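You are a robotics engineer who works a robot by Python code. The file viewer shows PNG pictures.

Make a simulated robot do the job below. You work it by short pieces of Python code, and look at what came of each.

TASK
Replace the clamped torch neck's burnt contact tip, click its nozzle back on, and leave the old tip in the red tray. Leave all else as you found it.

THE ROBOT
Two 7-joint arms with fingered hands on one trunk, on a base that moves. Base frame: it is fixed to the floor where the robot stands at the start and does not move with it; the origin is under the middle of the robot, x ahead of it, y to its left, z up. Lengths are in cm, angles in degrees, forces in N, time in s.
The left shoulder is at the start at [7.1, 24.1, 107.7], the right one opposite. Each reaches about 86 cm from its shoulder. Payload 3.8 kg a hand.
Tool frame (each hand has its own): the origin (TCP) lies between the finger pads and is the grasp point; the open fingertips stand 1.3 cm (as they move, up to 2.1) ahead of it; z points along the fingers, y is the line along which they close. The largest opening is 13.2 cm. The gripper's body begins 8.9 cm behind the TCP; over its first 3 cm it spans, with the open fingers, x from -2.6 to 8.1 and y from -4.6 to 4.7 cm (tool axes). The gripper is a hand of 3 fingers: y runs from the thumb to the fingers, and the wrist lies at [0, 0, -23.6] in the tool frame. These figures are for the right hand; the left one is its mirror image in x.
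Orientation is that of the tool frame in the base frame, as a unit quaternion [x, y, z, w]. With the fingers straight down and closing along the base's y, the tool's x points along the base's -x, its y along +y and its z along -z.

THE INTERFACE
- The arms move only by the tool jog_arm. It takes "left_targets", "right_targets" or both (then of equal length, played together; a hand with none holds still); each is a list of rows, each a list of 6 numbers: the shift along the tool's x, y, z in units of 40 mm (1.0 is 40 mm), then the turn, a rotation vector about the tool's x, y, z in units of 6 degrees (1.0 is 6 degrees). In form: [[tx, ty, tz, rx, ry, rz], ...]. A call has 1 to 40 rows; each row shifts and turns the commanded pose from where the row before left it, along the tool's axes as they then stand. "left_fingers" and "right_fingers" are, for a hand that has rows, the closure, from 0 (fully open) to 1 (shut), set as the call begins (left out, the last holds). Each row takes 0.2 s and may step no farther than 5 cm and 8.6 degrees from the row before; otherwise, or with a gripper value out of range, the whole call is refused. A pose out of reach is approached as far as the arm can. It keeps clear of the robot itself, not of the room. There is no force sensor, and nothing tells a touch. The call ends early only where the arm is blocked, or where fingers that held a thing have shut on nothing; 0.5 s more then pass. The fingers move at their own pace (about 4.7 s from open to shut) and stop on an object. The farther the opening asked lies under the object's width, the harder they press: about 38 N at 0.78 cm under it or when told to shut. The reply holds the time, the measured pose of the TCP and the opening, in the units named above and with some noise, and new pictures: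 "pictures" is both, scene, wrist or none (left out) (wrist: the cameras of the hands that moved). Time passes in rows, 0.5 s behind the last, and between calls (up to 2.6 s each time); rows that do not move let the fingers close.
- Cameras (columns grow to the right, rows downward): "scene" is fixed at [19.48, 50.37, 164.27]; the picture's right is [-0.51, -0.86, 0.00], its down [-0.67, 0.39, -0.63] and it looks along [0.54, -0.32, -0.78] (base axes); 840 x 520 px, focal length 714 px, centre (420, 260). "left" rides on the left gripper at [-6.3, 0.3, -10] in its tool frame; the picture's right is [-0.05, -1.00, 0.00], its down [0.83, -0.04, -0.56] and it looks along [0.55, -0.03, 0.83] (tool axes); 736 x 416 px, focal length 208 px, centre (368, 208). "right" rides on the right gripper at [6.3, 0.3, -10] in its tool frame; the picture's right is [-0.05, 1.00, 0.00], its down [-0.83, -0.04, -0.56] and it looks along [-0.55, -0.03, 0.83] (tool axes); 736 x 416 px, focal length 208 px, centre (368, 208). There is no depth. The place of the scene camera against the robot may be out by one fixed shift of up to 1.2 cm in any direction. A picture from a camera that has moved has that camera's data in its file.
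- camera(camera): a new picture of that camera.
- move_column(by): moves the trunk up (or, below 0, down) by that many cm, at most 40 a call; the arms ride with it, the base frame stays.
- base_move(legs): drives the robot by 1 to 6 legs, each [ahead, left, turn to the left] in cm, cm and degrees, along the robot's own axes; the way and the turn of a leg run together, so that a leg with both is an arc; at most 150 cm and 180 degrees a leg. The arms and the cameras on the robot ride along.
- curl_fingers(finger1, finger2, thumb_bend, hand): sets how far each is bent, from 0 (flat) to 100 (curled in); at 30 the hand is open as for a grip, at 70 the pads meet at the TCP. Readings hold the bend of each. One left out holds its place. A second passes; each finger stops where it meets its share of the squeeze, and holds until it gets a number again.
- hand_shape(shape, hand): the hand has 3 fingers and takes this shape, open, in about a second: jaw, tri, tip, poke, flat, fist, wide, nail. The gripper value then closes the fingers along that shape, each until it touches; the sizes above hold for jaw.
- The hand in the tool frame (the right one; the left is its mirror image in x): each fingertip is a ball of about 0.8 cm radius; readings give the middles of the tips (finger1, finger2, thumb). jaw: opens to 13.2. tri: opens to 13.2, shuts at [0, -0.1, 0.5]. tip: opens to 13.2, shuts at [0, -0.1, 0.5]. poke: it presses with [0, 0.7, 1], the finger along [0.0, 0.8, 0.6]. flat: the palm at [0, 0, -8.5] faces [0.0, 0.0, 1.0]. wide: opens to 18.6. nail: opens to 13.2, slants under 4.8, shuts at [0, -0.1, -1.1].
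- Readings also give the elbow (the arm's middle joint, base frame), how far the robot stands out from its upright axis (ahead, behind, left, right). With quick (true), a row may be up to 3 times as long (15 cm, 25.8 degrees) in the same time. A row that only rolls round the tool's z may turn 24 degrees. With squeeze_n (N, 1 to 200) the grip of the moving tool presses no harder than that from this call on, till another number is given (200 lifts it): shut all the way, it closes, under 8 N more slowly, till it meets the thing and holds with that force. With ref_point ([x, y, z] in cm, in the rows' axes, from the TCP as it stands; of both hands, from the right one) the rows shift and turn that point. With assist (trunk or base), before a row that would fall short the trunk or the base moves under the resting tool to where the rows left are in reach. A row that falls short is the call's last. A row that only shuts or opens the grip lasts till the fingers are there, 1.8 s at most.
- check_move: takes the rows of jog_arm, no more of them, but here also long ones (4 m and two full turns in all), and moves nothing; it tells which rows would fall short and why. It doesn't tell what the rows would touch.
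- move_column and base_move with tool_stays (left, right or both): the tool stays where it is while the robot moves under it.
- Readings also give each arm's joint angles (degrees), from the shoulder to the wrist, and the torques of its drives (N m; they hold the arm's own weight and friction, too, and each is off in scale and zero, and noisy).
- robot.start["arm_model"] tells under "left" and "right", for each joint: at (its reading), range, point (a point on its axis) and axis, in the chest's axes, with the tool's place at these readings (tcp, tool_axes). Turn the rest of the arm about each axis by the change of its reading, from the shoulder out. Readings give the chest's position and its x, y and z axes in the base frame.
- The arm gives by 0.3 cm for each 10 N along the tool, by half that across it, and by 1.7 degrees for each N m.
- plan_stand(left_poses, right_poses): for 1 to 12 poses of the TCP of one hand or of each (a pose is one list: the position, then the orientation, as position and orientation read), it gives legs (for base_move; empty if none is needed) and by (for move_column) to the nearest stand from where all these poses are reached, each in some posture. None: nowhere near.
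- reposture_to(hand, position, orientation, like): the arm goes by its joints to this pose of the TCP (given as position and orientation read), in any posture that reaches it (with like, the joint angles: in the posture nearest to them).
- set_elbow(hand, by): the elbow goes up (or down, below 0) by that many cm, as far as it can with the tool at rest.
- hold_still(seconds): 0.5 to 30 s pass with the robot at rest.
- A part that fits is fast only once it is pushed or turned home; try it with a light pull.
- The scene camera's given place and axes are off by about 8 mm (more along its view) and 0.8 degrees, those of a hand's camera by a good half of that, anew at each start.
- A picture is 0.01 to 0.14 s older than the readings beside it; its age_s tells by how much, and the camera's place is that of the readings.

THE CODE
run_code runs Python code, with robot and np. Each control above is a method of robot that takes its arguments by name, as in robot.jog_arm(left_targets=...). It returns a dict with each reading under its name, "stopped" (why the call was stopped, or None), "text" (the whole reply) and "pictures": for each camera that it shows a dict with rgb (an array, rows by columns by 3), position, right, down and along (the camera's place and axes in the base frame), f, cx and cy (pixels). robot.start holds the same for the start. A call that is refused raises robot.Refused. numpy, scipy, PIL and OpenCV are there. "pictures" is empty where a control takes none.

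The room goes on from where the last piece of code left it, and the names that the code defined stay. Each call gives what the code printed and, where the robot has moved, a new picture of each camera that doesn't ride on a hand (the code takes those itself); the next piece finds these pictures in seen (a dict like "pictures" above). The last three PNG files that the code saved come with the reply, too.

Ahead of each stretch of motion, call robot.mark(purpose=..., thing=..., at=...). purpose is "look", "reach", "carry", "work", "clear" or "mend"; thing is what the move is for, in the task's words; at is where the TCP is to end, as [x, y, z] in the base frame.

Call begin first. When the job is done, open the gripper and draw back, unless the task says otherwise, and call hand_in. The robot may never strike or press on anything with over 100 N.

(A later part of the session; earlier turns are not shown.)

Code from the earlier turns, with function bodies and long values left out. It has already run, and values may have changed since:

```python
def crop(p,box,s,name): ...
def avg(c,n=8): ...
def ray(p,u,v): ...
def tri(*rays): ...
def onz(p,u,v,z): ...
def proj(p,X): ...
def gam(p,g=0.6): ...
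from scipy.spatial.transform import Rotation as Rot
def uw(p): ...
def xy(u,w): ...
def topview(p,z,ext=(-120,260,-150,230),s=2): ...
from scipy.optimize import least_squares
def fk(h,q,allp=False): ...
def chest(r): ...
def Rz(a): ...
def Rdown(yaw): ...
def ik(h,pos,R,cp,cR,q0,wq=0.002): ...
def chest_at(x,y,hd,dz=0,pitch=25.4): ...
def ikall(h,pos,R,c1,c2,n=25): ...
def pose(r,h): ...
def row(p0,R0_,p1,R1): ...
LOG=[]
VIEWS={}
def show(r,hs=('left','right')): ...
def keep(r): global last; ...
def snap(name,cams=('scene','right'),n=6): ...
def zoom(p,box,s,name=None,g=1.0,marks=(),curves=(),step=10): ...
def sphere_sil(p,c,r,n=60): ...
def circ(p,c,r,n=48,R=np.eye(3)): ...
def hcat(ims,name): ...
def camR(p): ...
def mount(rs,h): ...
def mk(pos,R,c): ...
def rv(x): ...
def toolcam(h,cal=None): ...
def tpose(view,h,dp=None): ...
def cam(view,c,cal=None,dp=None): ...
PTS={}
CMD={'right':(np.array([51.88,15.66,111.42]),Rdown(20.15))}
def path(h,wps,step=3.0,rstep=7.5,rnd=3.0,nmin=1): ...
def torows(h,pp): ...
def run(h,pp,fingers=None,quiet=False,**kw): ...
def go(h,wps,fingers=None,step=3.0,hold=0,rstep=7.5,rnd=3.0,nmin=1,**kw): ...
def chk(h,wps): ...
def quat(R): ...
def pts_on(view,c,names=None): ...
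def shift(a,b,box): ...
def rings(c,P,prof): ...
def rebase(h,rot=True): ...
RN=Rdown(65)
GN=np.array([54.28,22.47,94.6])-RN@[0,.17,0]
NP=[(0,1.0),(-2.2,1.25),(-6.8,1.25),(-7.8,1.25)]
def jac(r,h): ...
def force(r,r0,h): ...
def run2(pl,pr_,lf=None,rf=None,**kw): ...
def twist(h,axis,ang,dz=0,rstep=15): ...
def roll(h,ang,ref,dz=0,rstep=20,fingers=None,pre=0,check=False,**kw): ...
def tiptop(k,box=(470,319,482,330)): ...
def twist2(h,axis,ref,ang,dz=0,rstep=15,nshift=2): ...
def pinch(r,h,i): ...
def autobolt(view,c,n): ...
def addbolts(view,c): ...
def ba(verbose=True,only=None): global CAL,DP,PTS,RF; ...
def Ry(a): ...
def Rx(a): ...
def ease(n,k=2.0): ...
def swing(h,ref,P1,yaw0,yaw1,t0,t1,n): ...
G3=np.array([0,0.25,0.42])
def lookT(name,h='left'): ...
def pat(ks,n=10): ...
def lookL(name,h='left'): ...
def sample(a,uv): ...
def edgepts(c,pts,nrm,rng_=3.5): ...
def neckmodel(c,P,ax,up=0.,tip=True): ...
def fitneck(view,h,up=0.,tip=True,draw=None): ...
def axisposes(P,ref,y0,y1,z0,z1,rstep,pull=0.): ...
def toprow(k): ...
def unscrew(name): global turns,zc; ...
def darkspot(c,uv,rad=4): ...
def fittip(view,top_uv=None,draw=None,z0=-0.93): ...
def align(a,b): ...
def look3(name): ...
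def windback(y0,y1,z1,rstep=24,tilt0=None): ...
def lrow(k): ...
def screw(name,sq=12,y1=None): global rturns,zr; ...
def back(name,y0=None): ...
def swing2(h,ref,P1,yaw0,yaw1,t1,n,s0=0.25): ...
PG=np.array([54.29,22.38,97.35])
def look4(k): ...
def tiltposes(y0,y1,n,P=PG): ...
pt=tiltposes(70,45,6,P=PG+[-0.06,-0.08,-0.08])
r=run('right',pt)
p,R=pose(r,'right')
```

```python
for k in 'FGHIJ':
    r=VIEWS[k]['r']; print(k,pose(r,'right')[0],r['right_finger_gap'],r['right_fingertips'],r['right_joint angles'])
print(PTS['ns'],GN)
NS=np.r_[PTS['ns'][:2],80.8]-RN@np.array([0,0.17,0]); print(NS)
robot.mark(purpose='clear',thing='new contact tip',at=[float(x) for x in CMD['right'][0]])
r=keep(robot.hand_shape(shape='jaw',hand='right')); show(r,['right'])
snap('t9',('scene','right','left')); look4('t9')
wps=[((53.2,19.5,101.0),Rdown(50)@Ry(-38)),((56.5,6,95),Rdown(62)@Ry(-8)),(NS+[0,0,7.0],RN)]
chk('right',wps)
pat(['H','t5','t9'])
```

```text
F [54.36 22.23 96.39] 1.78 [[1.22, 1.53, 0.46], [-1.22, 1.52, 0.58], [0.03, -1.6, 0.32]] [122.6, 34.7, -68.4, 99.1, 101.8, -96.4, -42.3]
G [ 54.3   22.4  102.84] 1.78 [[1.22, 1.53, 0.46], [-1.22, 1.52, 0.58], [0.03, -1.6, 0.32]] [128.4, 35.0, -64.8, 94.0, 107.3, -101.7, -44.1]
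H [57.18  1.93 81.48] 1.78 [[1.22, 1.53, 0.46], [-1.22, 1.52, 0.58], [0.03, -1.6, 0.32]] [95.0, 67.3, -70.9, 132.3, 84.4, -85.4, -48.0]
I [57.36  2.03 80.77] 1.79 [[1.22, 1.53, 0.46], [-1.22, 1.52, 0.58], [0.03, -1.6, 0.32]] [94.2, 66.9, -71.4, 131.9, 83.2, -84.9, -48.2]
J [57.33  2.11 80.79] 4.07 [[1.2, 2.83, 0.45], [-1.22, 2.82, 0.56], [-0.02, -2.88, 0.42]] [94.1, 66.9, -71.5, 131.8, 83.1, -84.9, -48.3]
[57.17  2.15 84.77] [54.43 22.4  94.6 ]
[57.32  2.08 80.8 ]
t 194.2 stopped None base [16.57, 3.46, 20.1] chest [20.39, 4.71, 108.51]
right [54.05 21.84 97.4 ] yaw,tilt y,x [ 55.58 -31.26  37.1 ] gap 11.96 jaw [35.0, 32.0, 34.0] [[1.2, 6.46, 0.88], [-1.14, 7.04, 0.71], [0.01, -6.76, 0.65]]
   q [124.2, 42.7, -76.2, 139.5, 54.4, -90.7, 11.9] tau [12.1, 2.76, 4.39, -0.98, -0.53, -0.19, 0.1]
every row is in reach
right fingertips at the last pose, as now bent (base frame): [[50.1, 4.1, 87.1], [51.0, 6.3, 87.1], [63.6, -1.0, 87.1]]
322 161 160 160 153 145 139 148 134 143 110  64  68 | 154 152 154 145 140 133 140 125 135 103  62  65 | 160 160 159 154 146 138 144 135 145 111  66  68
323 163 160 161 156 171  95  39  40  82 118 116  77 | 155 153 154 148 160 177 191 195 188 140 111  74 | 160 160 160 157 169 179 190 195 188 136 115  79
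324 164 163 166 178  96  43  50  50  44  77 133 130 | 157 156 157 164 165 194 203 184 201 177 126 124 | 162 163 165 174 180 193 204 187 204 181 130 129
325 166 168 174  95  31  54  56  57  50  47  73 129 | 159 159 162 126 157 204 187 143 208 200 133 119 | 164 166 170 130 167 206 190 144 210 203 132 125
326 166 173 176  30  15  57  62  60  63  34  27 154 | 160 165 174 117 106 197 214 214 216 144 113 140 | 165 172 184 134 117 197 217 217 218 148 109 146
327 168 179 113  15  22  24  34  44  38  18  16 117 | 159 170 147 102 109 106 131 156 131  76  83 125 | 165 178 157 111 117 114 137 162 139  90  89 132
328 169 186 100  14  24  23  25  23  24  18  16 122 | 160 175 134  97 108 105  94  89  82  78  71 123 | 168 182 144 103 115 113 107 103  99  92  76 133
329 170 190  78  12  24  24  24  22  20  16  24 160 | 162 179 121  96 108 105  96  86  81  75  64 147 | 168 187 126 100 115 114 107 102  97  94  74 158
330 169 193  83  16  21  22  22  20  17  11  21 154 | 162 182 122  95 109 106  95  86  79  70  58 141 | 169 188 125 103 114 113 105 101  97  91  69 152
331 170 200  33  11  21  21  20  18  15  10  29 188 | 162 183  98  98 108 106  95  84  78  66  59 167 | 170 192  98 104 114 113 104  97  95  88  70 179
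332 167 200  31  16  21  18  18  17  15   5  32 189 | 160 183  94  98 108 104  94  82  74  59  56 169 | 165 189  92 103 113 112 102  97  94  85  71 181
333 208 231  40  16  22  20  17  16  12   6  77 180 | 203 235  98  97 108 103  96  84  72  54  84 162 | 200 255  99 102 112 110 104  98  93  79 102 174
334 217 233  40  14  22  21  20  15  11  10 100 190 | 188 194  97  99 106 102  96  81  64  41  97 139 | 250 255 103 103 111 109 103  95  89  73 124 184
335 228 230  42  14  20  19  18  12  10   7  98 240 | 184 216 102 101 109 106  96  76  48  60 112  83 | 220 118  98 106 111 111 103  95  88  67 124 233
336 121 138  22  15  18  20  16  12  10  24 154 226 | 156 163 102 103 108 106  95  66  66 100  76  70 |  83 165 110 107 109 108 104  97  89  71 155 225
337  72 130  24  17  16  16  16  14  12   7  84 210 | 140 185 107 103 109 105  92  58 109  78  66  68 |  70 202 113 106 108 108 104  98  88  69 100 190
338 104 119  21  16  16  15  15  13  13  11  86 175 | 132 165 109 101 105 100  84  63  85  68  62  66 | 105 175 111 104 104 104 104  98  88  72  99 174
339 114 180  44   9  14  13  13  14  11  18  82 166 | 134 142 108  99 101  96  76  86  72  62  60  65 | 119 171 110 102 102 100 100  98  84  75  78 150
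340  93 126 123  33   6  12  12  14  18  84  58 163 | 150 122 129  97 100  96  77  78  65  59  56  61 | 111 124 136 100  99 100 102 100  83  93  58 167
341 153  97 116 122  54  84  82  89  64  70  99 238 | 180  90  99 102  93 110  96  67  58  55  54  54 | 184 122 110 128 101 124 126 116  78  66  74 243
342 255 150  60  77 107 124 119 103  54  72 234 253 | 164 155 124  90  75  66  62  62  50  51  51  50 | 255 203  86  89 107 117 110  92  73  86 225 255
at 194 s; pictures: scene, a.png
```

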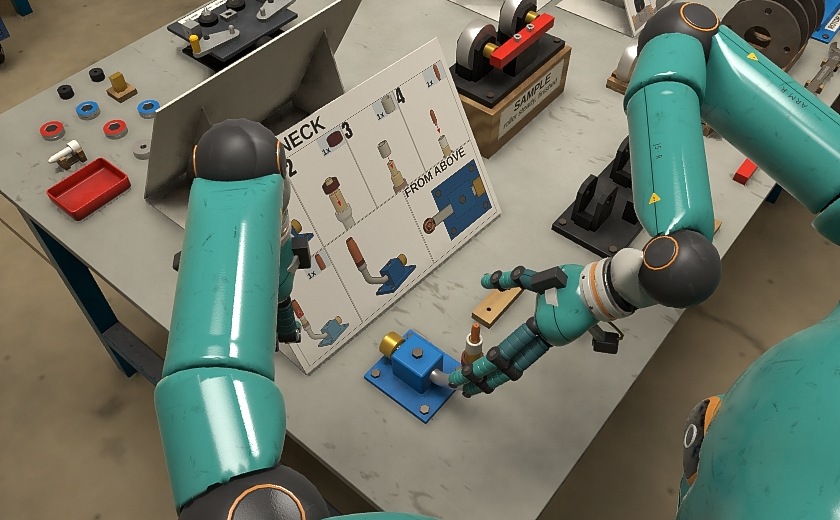

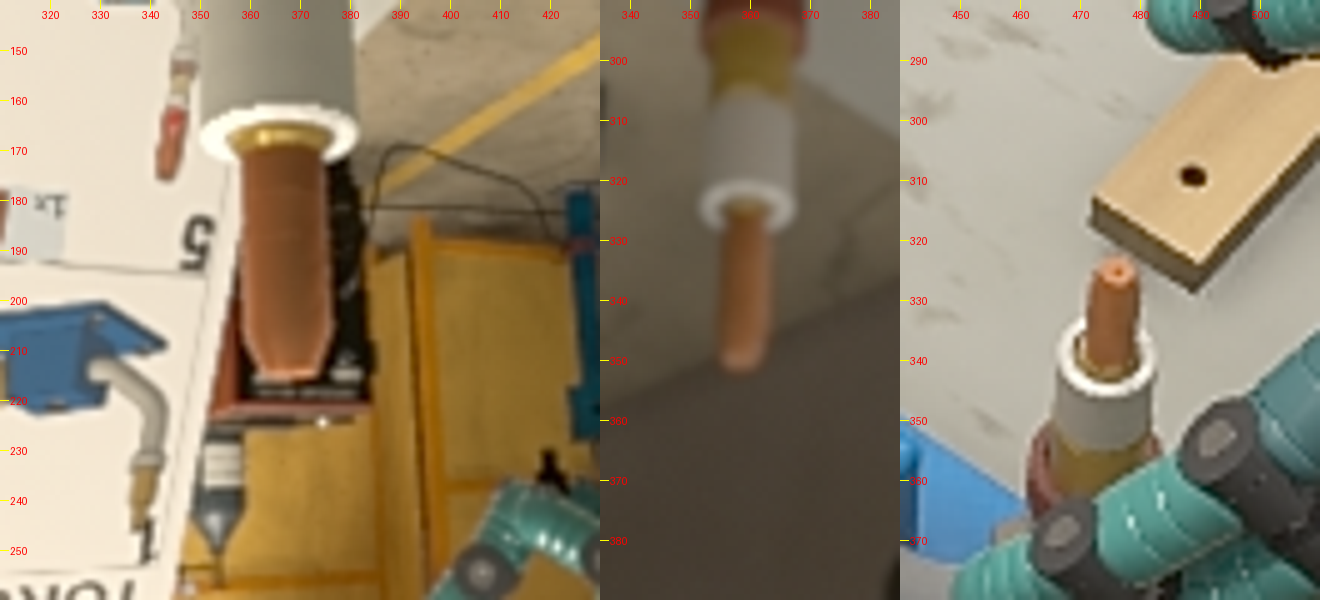

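```python
robot.mark(purpose='reach',thing='nozzle',at=[float(x) for x in NS])
r=go('right',wps,fingers=0.62,step=2.6,rstep=6,squeeze_n=35)
v=snap('n2',('scene','right','left')); c=cam('n2','right')
print(NP)
hcat([zoom(c,(310,100,430,230),6,g=.8,curves=rings(c,PTS['ns'],[NP[0],NP[-1]])),zoom(v['scene'],(530,250,620,360),7,g=.7)],'a.png')
```

```text
t 197.3 stopped None base [16.58, 3.46, 20.1] chest [20.44, 4.7, 108.7]
right [57.09  2.05 87.63] yaw,tilt y,x [64.42  0.09  0.35] gap 4.98 jaw [55.0, 55.0, 55.0] [[1.24, 3.35, 0.48], [-1.15, 3.22, 0.47], [-0.03, -3.44, 0.45]]
   q [108.9, 71.4, -75.0, 133.2, 95.9, -83.9, -48.0] tau [11.04, 3.19, 4.77, 0.07, 0.1, -0.11, 0.12]
   cmd [57.32  2.08 87.8 ] err [-0.23 -0.03 -0.17]
[(0, 1.0), (-2.2, 1.25), (-6.8, 1.25), (-7.8, 1.25)]
at 197 s; pictures: scene, a.png
```

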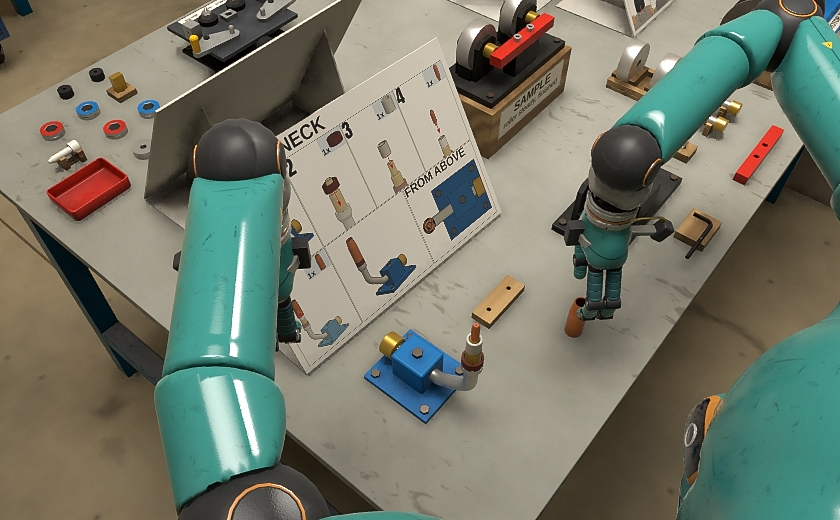

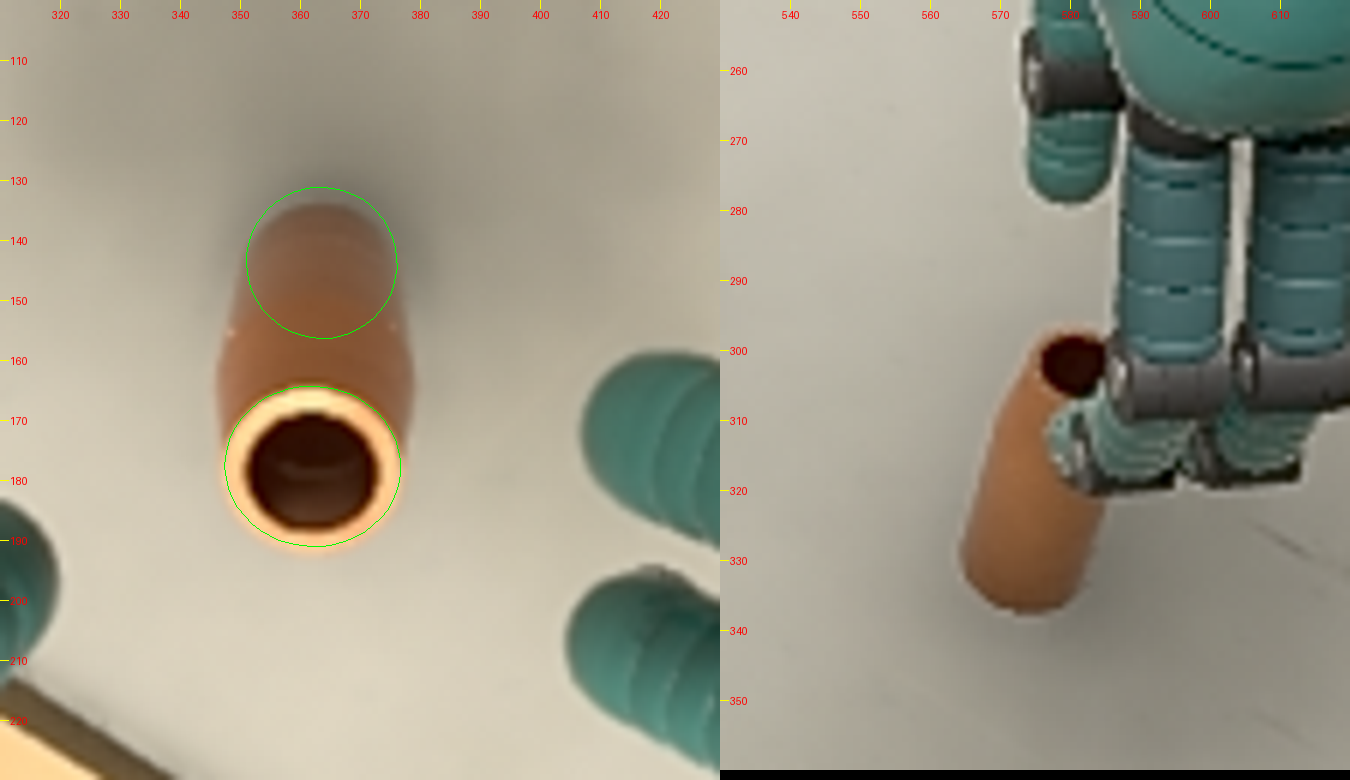

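```python
NS2=np.array([57.40,2.10,80.85])
robot.mark(purpose='reach',thing='nozzle',at=[float(x) for x in NS2])
r=go('right',[(NS2,RN)],fingers=0.7,step=1.6)
v=snap('n3',('scene','right'))
hcat([zoom(VIEWS[k]['right'],(300,130,430,290),4,g=.8) for k in ['J','n3']],'a.png')
for k in ['I','J','n3']:
    c=VIEWS[k]['right']; print(k)
```

```text
t 198.9 stopped None base [16.58, 3.46, 20.1] chest [20.44, 4.7, 108.69]
right [57.15  2.29 80.56] yaw,tilt y,x [64.42  0.18  0.29] gap 3.85 jaw [58.0, 58.0, 58.0] [[1.27, 2.77, 0.55], [-1.23, 2.75, 0.55], [-0.01, -2.96, 0.4]]
   q [100.7, 67.9, -79.7, 132.2, 83.9, -79.5, -46.6] tau [10.76, 4.0, 4.53, 1.5, 0.04, 0.09, 0.12]
   cmd [57.4   2.1  80.85] err [-0.25  0.19 -0.29]
I
J
n3
at 199 s; pictures: scene, a.png
```

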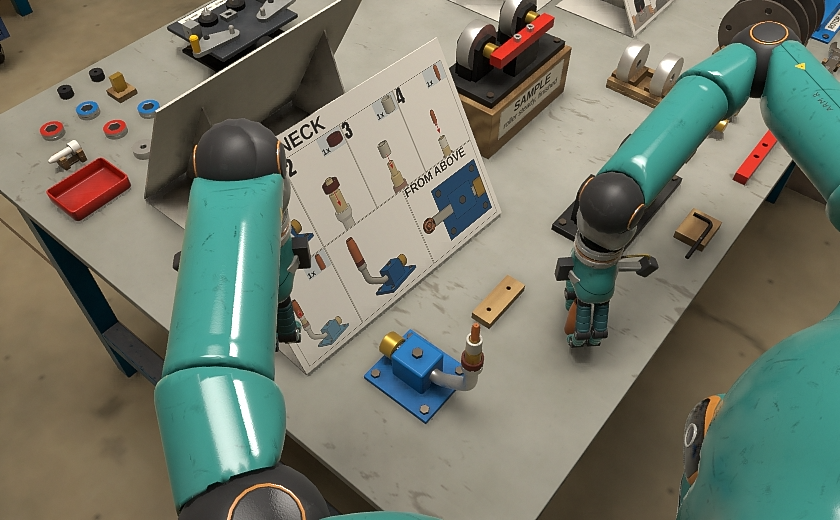

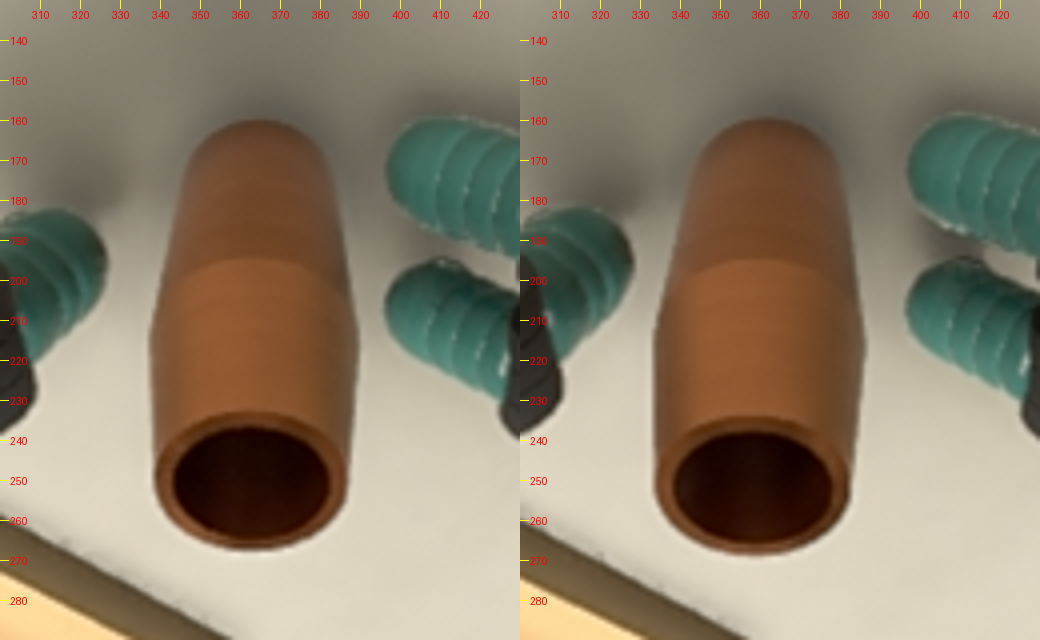

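```python
p=CMD['right'][0]+[0.12,-0.10,0.12]
robot.mark(purpose='reach',thing='nozzle',at=[float(x) for x in p])
r=run('right',[(p,RN),(p,RN),(p,RN),(p,RN)],fingers=1.0,squeeze_n=35)
v=snap('n4',('scene','right'))
hcat([zoom(VIEWS[k]['right'],(300,130,430,290),4,g=.8) for k in ['I','n4']],'a.png')
```

```text
t 200.2 stopped None base [16.58, 3.46, 20.1] chest [20.44, 4.71, 108.69]
right [57.27  2.04 80.72] yaw,tilt y,x [64.42  0.09  0.35] gap 1.75 jaw [66.0, 65.0, 64.0] [[1.21, 1.54, 0.5], [-1.28, 1.5, 0.6], [-0.02, -2.01, 0.43]]
   q [100.8, 68.2, -79.6, 132.2, 84.2, -79.5, -47.0] tau [10.73, 3.51, 4.48, 0.81, 0.06, 0.04, 0.08]
   cmd [57.52  2.   80.97] err [-0.25  0.04 -0.25]
at 200 s; pictures: scene, a.png
```

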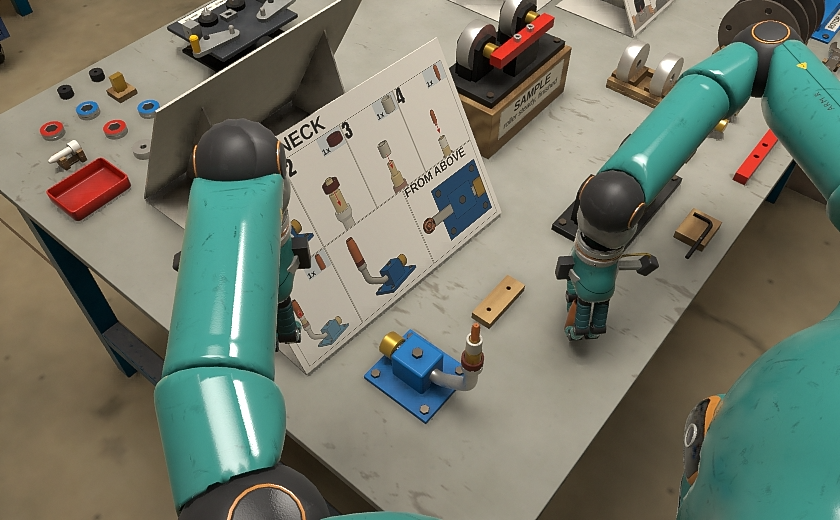

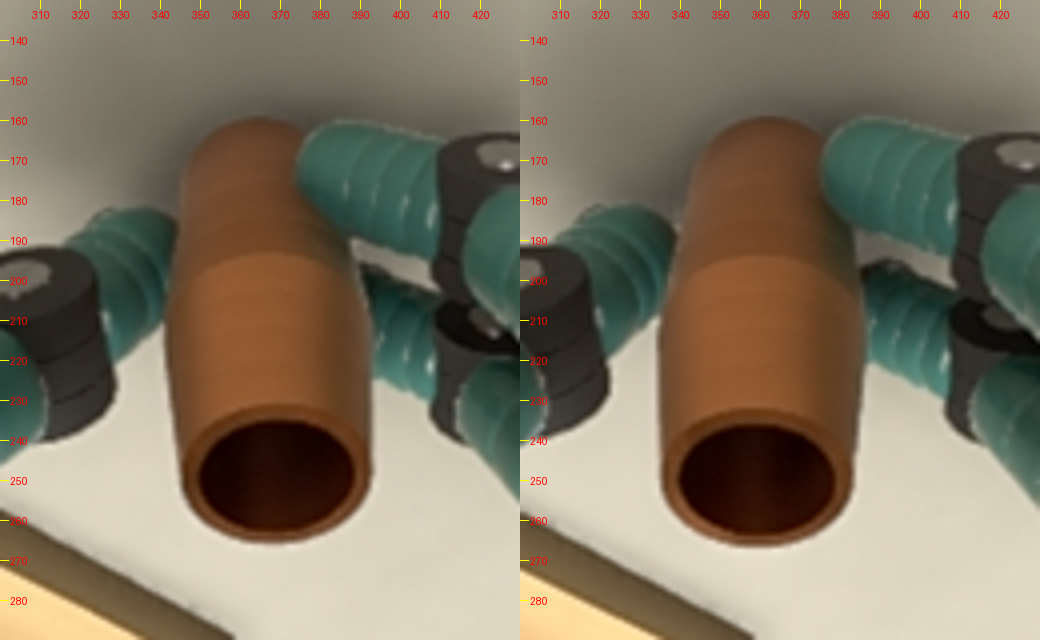

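```python
PH=np.array([54.27,22.45,102.5])
wps=[((57.4,2.6,89),RN),((55.3,14.5,103.5),RN),(PH,RN)]
chk('right',wps)
robot.mark(purpose='carry',thing='nozzle',at=[54.27,22.45,94.6])
r=go('right',wps,step=2.6,rnd=5)
v=snap('n5',('scene','right','left'))
def look5(k,ref='G'):
    v=VIEWS[k]
    hcat([zoom(VIEWS[ref]['right'],(320,110,410,280),4,g=.8),zoom(v['right'],(320,110,410,280),4,g=.8),zoom(v['left'],(335,280,385,395),6,g=.6),zoom(v['scene'],(445,280,510,390),6,g=.7)],'a.png')
look5('n5')
```

```text
every row is in reach
right fingertips at the last pose, as now bent (base frame): [[52.3, 22.0, 101.8], [53.3, 24.2, 101.7], [56.0, 21.6, 101.9]]
t 203.7 stopped None base [16.58, 3.46, 20.1] chest [20.46, 4.7, 108.66]
right [ 54.15  22.41 102.19] yaw,tilt y,x [64.42  0.03  0.26] gap 1.72 jaw [66.0, 66.0, 64.0] [[1.21, 1.54, 0.5], [-1.22, 1.56, 0.56], [0.02, -1.65, 0.35]]
   q [132.0, 36.5, -70.5, 95.0, 110.2, -96.8, -44.4] tau [13.82, 4.72, 5.6, -1.19, -0.02, 0.08, 0.12]
   cmd [ 54.27  22.45 102.5 ] err [-0.12 -0.04 -0.31]
at 204 s; pictures: scene, a.png
```

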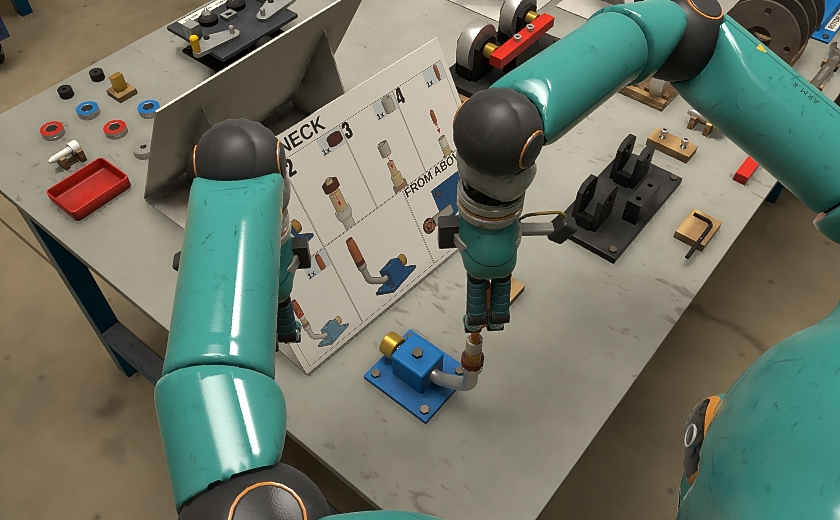

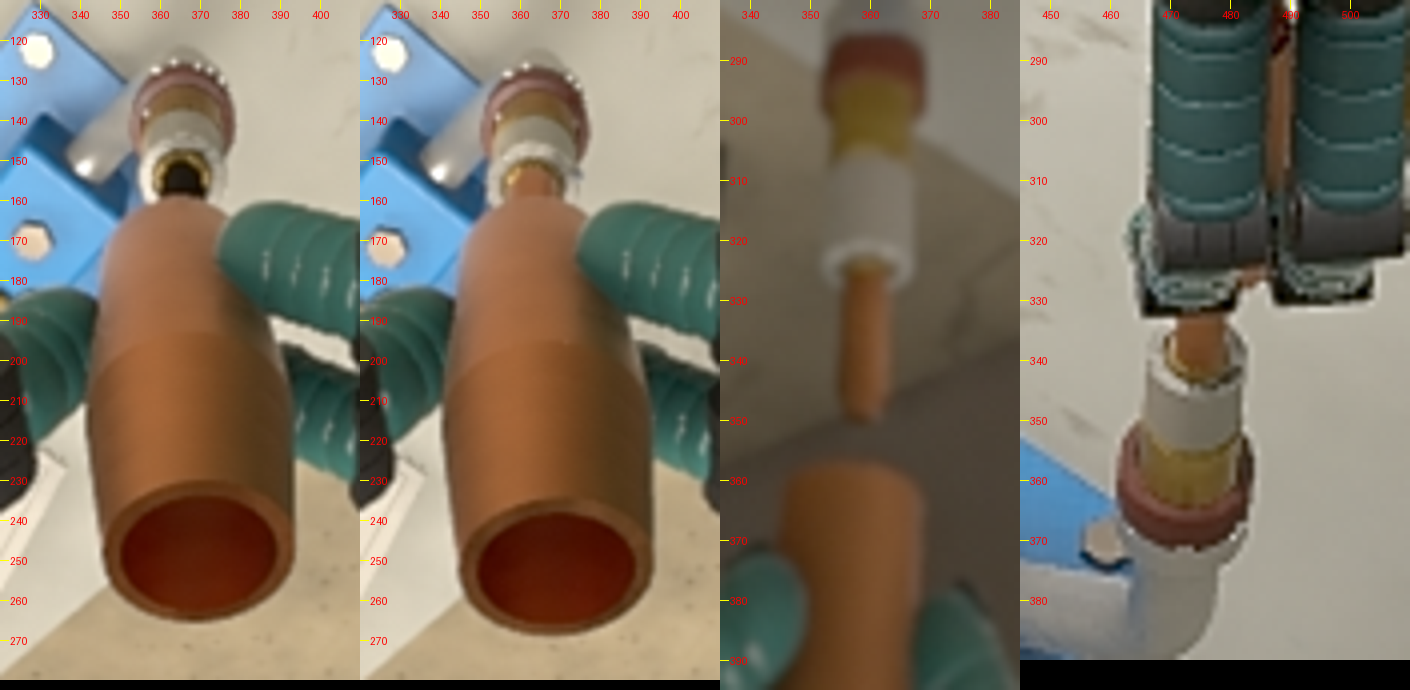

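```python
def fitnoz(view,draw=None,x0=(0,0.17,-3.95,0,0)):
    c=toolcam('right'); c['rgb']=VIEWS[view]['right']['rgb']
    def model(t):
        P=np.array(t[:3]); ax=np.array([t[3],t[4],-1.]); ax/=np.linalg.norm(ax); dd=c['position']-P; e1=dd-ax*(dd@ax); e1/=np.linalg.norm(e1); e2=np.cross(ax,e1); X=[];Nn=[]
        sg=-np.sign(e2[1])
        L=[(0,a,0.80) for a in range(0,360,20)]+[(0,a,1.0) for a in range(100,261,20)]+[(-6.8,a,1.25) for a in (-30,-15,0,15,30,45,60)]+[(h,84,1.25) for h in (-6.3,-5.8,-5.3,-2.8,-2.4)]+[(-2.2,a,1.25) for a in (-30,-15,0,15,30)]
        for h,a,rr in L:
            e=np.cos(np.radians(a))*e1+sg*np.sin(np.radians(a))*e2; X.append(P+h*ax+rr*e); Nn.append(e)
        return np.array(X),np.array(Nn),ax
    t=np.array(x0,float)
    for it in range(5):
        X,Nn,ax=model(t); uv=proj(c,X); n=proj(c,X+.01*Nn)-uv; n/=np.linalg.norm(n,axis=1)[:,None]
        q,w=edgepts(c,uv,n,4 if it<2 else 2)
        t=least_squares(lambda t:np.r_[(w>0)*((proj(c,model(t)[0])-q)*n).sum(1)/.4,(t[2]-x0[2])/.03],t,loss='cauchy').x
    if draw is not None: draw.append(zoom(c,(325,145,410,280),4,g=.8,marks=list(proj(c,model(t)[0]))))
    ax=model(t)[2]; return t[:3],t[:3]-6.8*ax,np.degrees(ax[:2])
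d=[]
for k,y in [('E',.17),('G',.3),('J',.1),('n4',-.1),('n5',.3)]: print(k,pose(VIEWS[k]['r'],'right')[0],fitnoz(k,d,(0,y,-3.95 if k[0]!='n' else -4.02,0,0)))
hcat(d,'a.png')
for k in ['G','n5']: print(k,fitneck(k,'right',tip=False))
```

```text
E [54.29 22.3  94.57] (array([-0.1 ,  0.31, -3.95]), array([0.03, 0.1 , 2.84]), array([-1.07,  1.79]))
G [ 54.3   22.4  102.84] (array([ 0.23,  0.44, -4.21]), array([0.05, 0.15, 2.58]), array([1.53, 2.44]))
J [57.33  2.11 80.79] (array([ 0.22,  0.18, -4.3 ]), array([0.05, 0.13, 2.49]), array([1.41, 0.41]))
n4 [57.27  2.04 80.72] (array([-0.11,  0.01, -4.02]), array([ 0.03, -0.05,  2.78]), array([-1.2 ,  0.52]))
n5 [ 54.15  22.41 102.19] (array([ 0.11,  0.4 , -4.32]), array([0.14, 0.11, 2.48]), array([-0.18,  2.46]))
G (array([0.05, 0.21, 4.49]), array([-0.02,  0.14,  4.53]))
n5 (array([ 0.11, -0.05,  3.82]), array([-0.01, -0.08,  3.87]))
at 204 s; pictures: a.png
```

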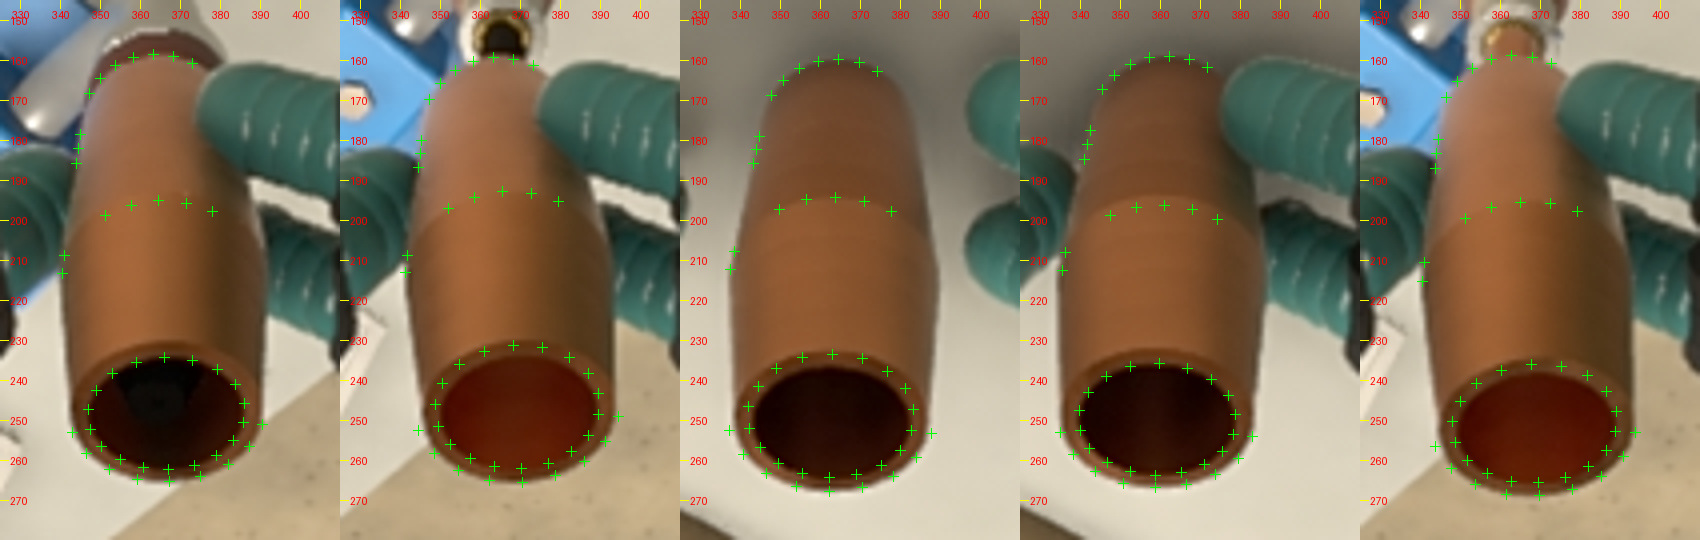

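```python
an=np.array([np.tan(np.radians(-1.4)),np.tan(np.radians(1.8)),-1]); an/=np.linalg.norm(an)
RN2=RN@align(an,np.array([0,0,-1.])); FOOT=np.array([0.03,0.11,2.82])
F0=CMD['right'][0]+RN@FOOT; F1=F0+RN@np.array([-0.02,-0.16,0]); print(F0,F1)
def atfoot(z,dx=(0,0)): return np.r_[F1[:2]+dx,z]-RN2@FOOT
robot.mark(purpose='carry',thing='nozzle',at=[float(x) for x in atfoot(91.75)])
r=go('right',[(atfoot(98.7),RN2),(atfoot(96.2),RN2)],step=0.8,rstep=2.5,rnd=0.5); rn6=r
v=snap('n6',('scene','right','left')); look5('n6','F')
print(fitnoz('n6',None,(0,.3,-4.02,0,0)),fitneck('n6','right',tip=False))
```

```text
[54.16 22.47 99.68] [54.31 22.42 99.68]
t 205.4 stopped None base [16.58, 3.46, 20.1] chest [20.45, 4.71, 108.66]
right [54.26 22.33 98.76] yaw,tilt y,x [64.66  1.32  1.87] gap 1.72 jaw [66.0, 66.0, 64.0] [[1.21, 1.54, 0.5], [-1.22, 1.56, 0.56], [0.02, -1.65, 0.35]]
   q [127.6, 37.5, -71.1, 98.6, 106.9, -92.8, -43.9] tau [14.45, 3.94, 5.71, -0.86, 0.04, 0.09, 0.08]
   cmd [54.47 22.3  99.02] err [-0.21  0.03 -0.26]
(array([ 0.18,  0.4 , -4.36]), array([0.14, 0.12, 2.43]), array([0.37, 2.41])) (array([ 0.42,  0.17, -0.59]), array([-0.05,  0.04,  0.45]))
at 205 s; pictures: scene, a.png
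```

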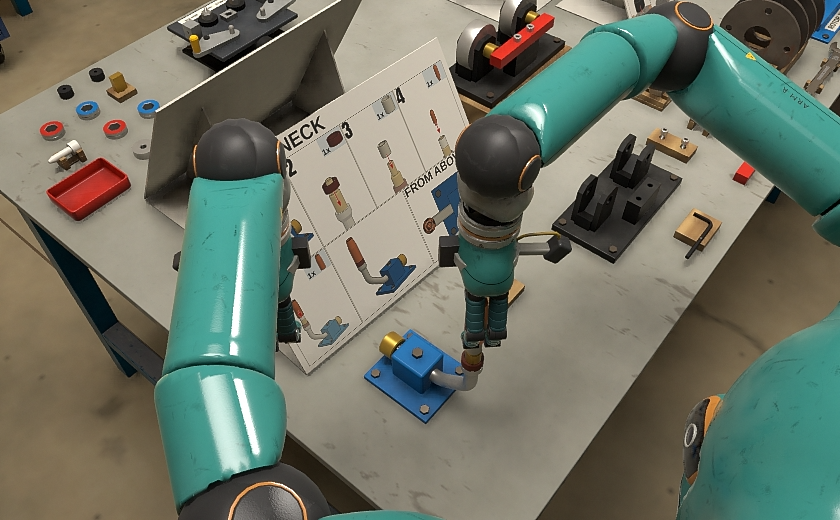

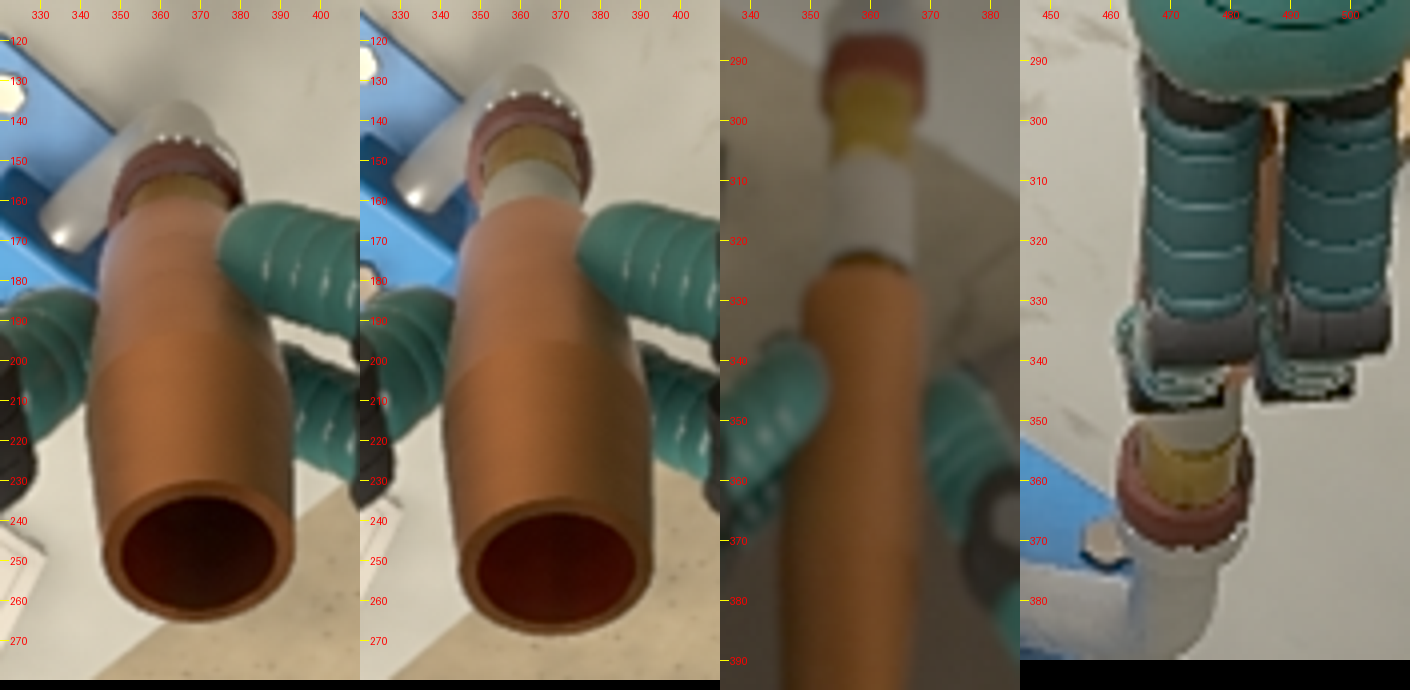

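```python
DX=np.array([0.10,-0.05])
robot.mark(purpose='carry',thing='nozzle',at=[float(x) for x in atfoot(92.0,DX)])
pp=[(atfoot(z,DX),RN2) for z in (96.1,95.85,95.5,95.0,94.4,93.8,93.2,92.7,92.3,92.0)]
r=run('right',pp); rn7=r
print('force',force(r,rn6,'right'))
v=snap('n7',('scene','right','left')); look5('n7','E')
print(fitnoz('n7',None,(0,.3,-4.02,0,0)))
```

```text
t 207.6 stopped None base [16.58, 3.46, 20.1] chest [20.31, 4.62, 108.81]
right [54.38 22.23 94.88] yaw,tilt y,x [64.71  1.35  2.13] gap 1.71 jaw [66.0, 66.0, 64.0] [[1.21, 1.54, 0.5], [-1.22, 1.56, 0.56], [0.02, -1.65, 0.35]]
   q [123.9, 37.2, -73.7, 101.0, 103.2, -89.1, -43.1] tau [11.99, 3.75, 3.46, -0.71, -0.27, -0.15, 0.05]
   cmd [54.57 22.25 94.82] err [-0.19 -0.02  0.06]
force [ 1.43 -0.23 -6.41]
(array([ 0.06,  0.36, -4.39]), array([0.19, 0.12, 2.41]), array([-1.12,  1.98]))
at 208 s; pictures: scene, a.png
```

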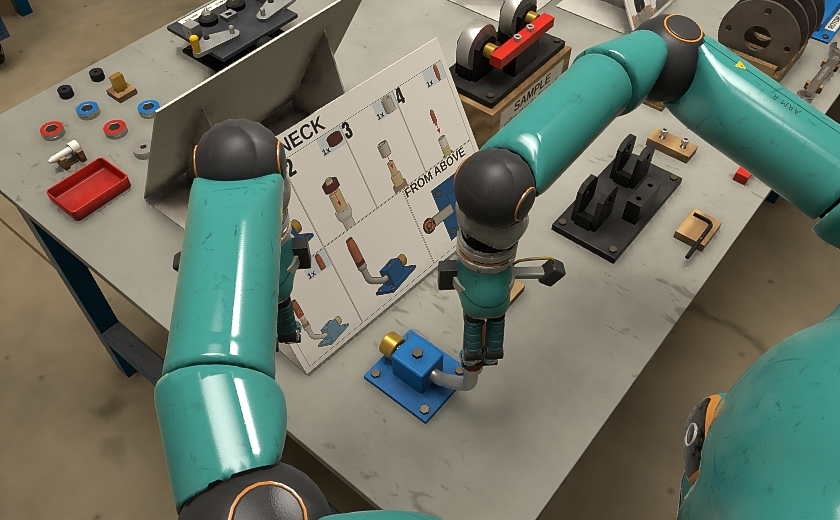

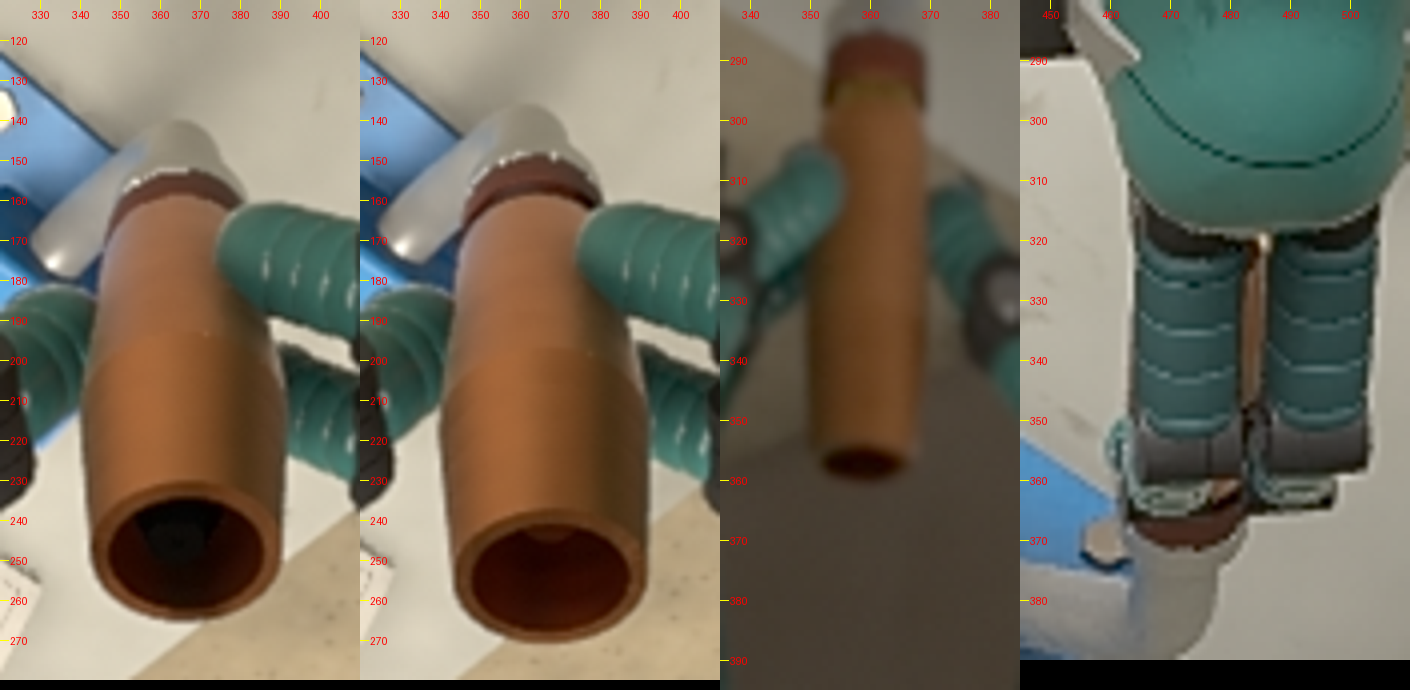

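```python
DX2=DX+RN[:2,0]*0.05
robot.mark(purpose='work',thing='nozzle',at=[float(x) for x in atfoot(91.75,DX2)])
pp=[(atfoot(z,DX2),RN2) for z in (91.8,91.5,91.2,90.95,90.8)]
r=run('right',pp); rn8=r
print('force',force(r,rn6,'right'))
v=snap('n8',('scene','right','left')); look5('n8','E')
```

```text
t 208.8 stopped None base [16.58, 3.46, 20.1] chest [20.27, 4.59, 108.81]
right [54.41 22.32 94.27] yaw,tilt y,x [64.72  1.06  2.31] gap 1.73 jaw [66.0, 66.0, 64.0] [[1.18, 1.55, 0.36], [-1.22, 1.56, 0.56], [0.02, -1.65, 0.35]]
   q [123.2, 37.1, -73.9, 101.4, 102.2, -88.6, -42.8] tau [8.54, 2.65, 0.21, 0.05, -0.4, 0.09, 0.08]
   cmd [54.55 22.21 93.62] err [-0.14  0.11  0.65]
force [  1.43   1.25 -16.55]
at 209 s; pictures: scene, a.png
```

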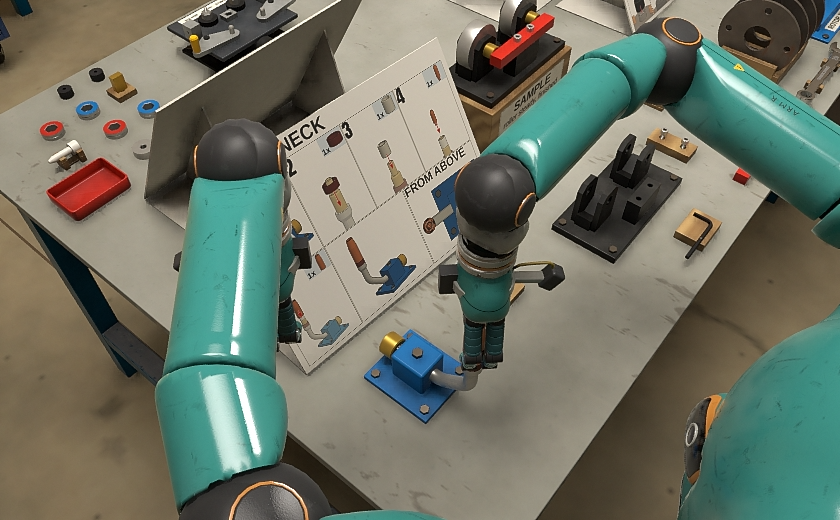

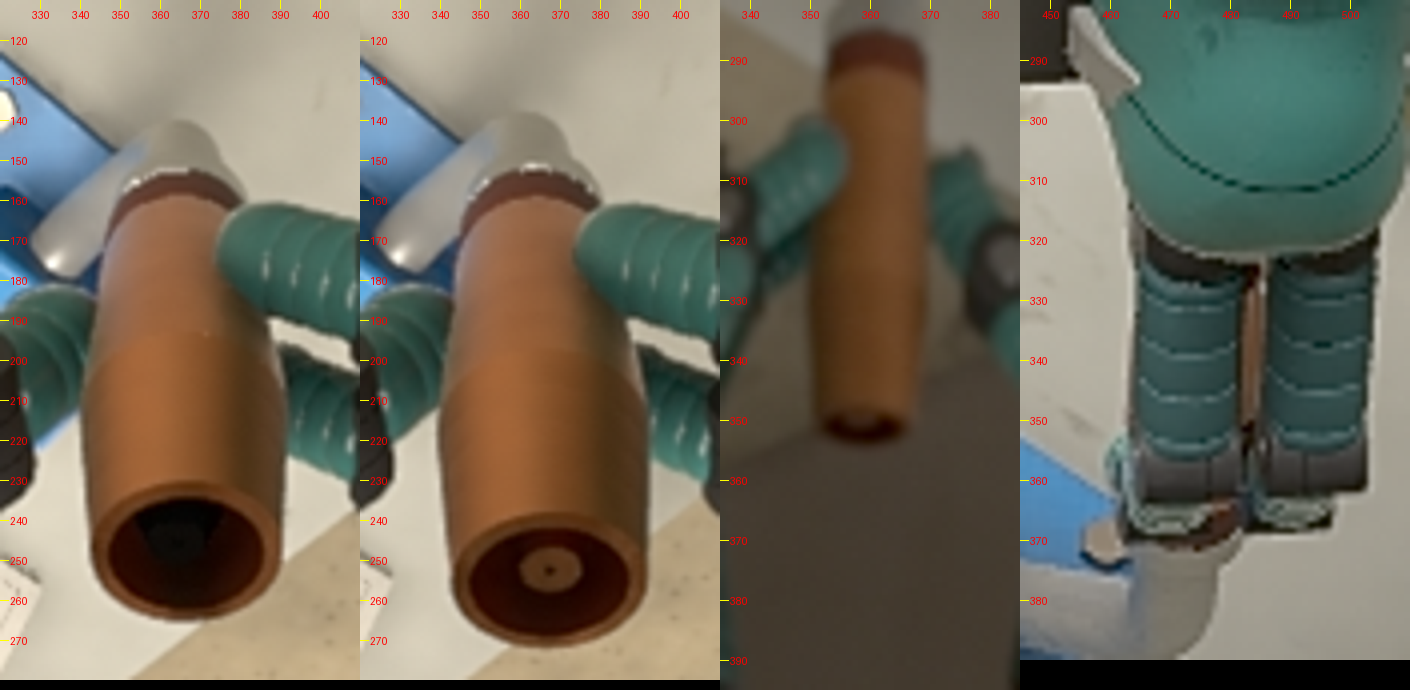

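```python
for q in LOG:
    if 11<q['time']<17: print(q['time'],pose(q,'right')[0],force(q,VIEWS['E']['r'],'right'))
robot.mark(purpose='work',thing='nozzle',at=[float(x) for x in atfoot(91.75,DX2)])
pp=[(atfoot(z,DX2),RN2) for z in (91.1,91.6,92.0,92.25)]
r=run('right',pp); rn9=r
print('force',force(r,rn6,'right'))
v=snap('n9',('scene','right','left')); look5('n9','n8')
for k in ['n7','n8','n9']: print(k,VIEWS[k]['left']['rgb'][282:298,358:363,0].mean(1).round(),VIEWS[k]['left']['rgb'][345:362,357:361,0].mean(1).round())
```

```text
12.6 [54.29 22.3  94.57] [0. 0. 0.]
14.7 [54.36 22.23 96.39] [ 1.57 -0.92 -4.27]
16.6 [ 54.3   22.4  102.84] [ 1.9  -1.37 -3.89]
t 210.0 stopped None base [16.58, 3.47, 20.1] chest [20.41, 4.75, 108.72]
right [54.46 22.41 94.35] yaw,tilt y,x [64.66  1.19  2.09] gap 1.72 jaw [66.0, 66.0, 64.0] [[1.12, 1.48, 0.45], [-1.22, 1.56, 0.56], [0.02, -1.65, 0.35]]
   q [123.4, 37.0, -73.7, 101.4, 102.6, -89.1, -42.8] tau [17.04, 6.47, 8.82, -1.59, -0.28, -0.44, 0.12]
   cmd [54.55 22.21 95.07] err [-0.09  0.2  -0.72]
force [ 2.21 -1.9   9.46]
n7 [54. 54. 48. 38. 32. 33. 34. 35. 37. 42. 45. 44. 42. 45. 50. 54.] [53. 52. 53. 53. 54. 55. 55. 52. 43. 26. 12.  7.  6.  8. 13. 23. 30.]
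n8 [54. 51. 42. 32. 29. 30. 31. 32. 37. 48. 57. 60. 60. 60. 60. 60.] [49. 47. 39. 32. 27. 20. 11.  7. 11. 21. 29. 30. 30. 29. 29. 29. 29.]
n9 [52. 55. 53. 42. 33. 33. 34. 35. 38. 46. 57. 63. 64. 64. 64. 64.] [53. 52. 49. 39. 32. 25. 14.  7.  8. 18. 28. 31. 31. 31. 31. 31. 31.]
at 210 s; pictures: scene, a.png
```

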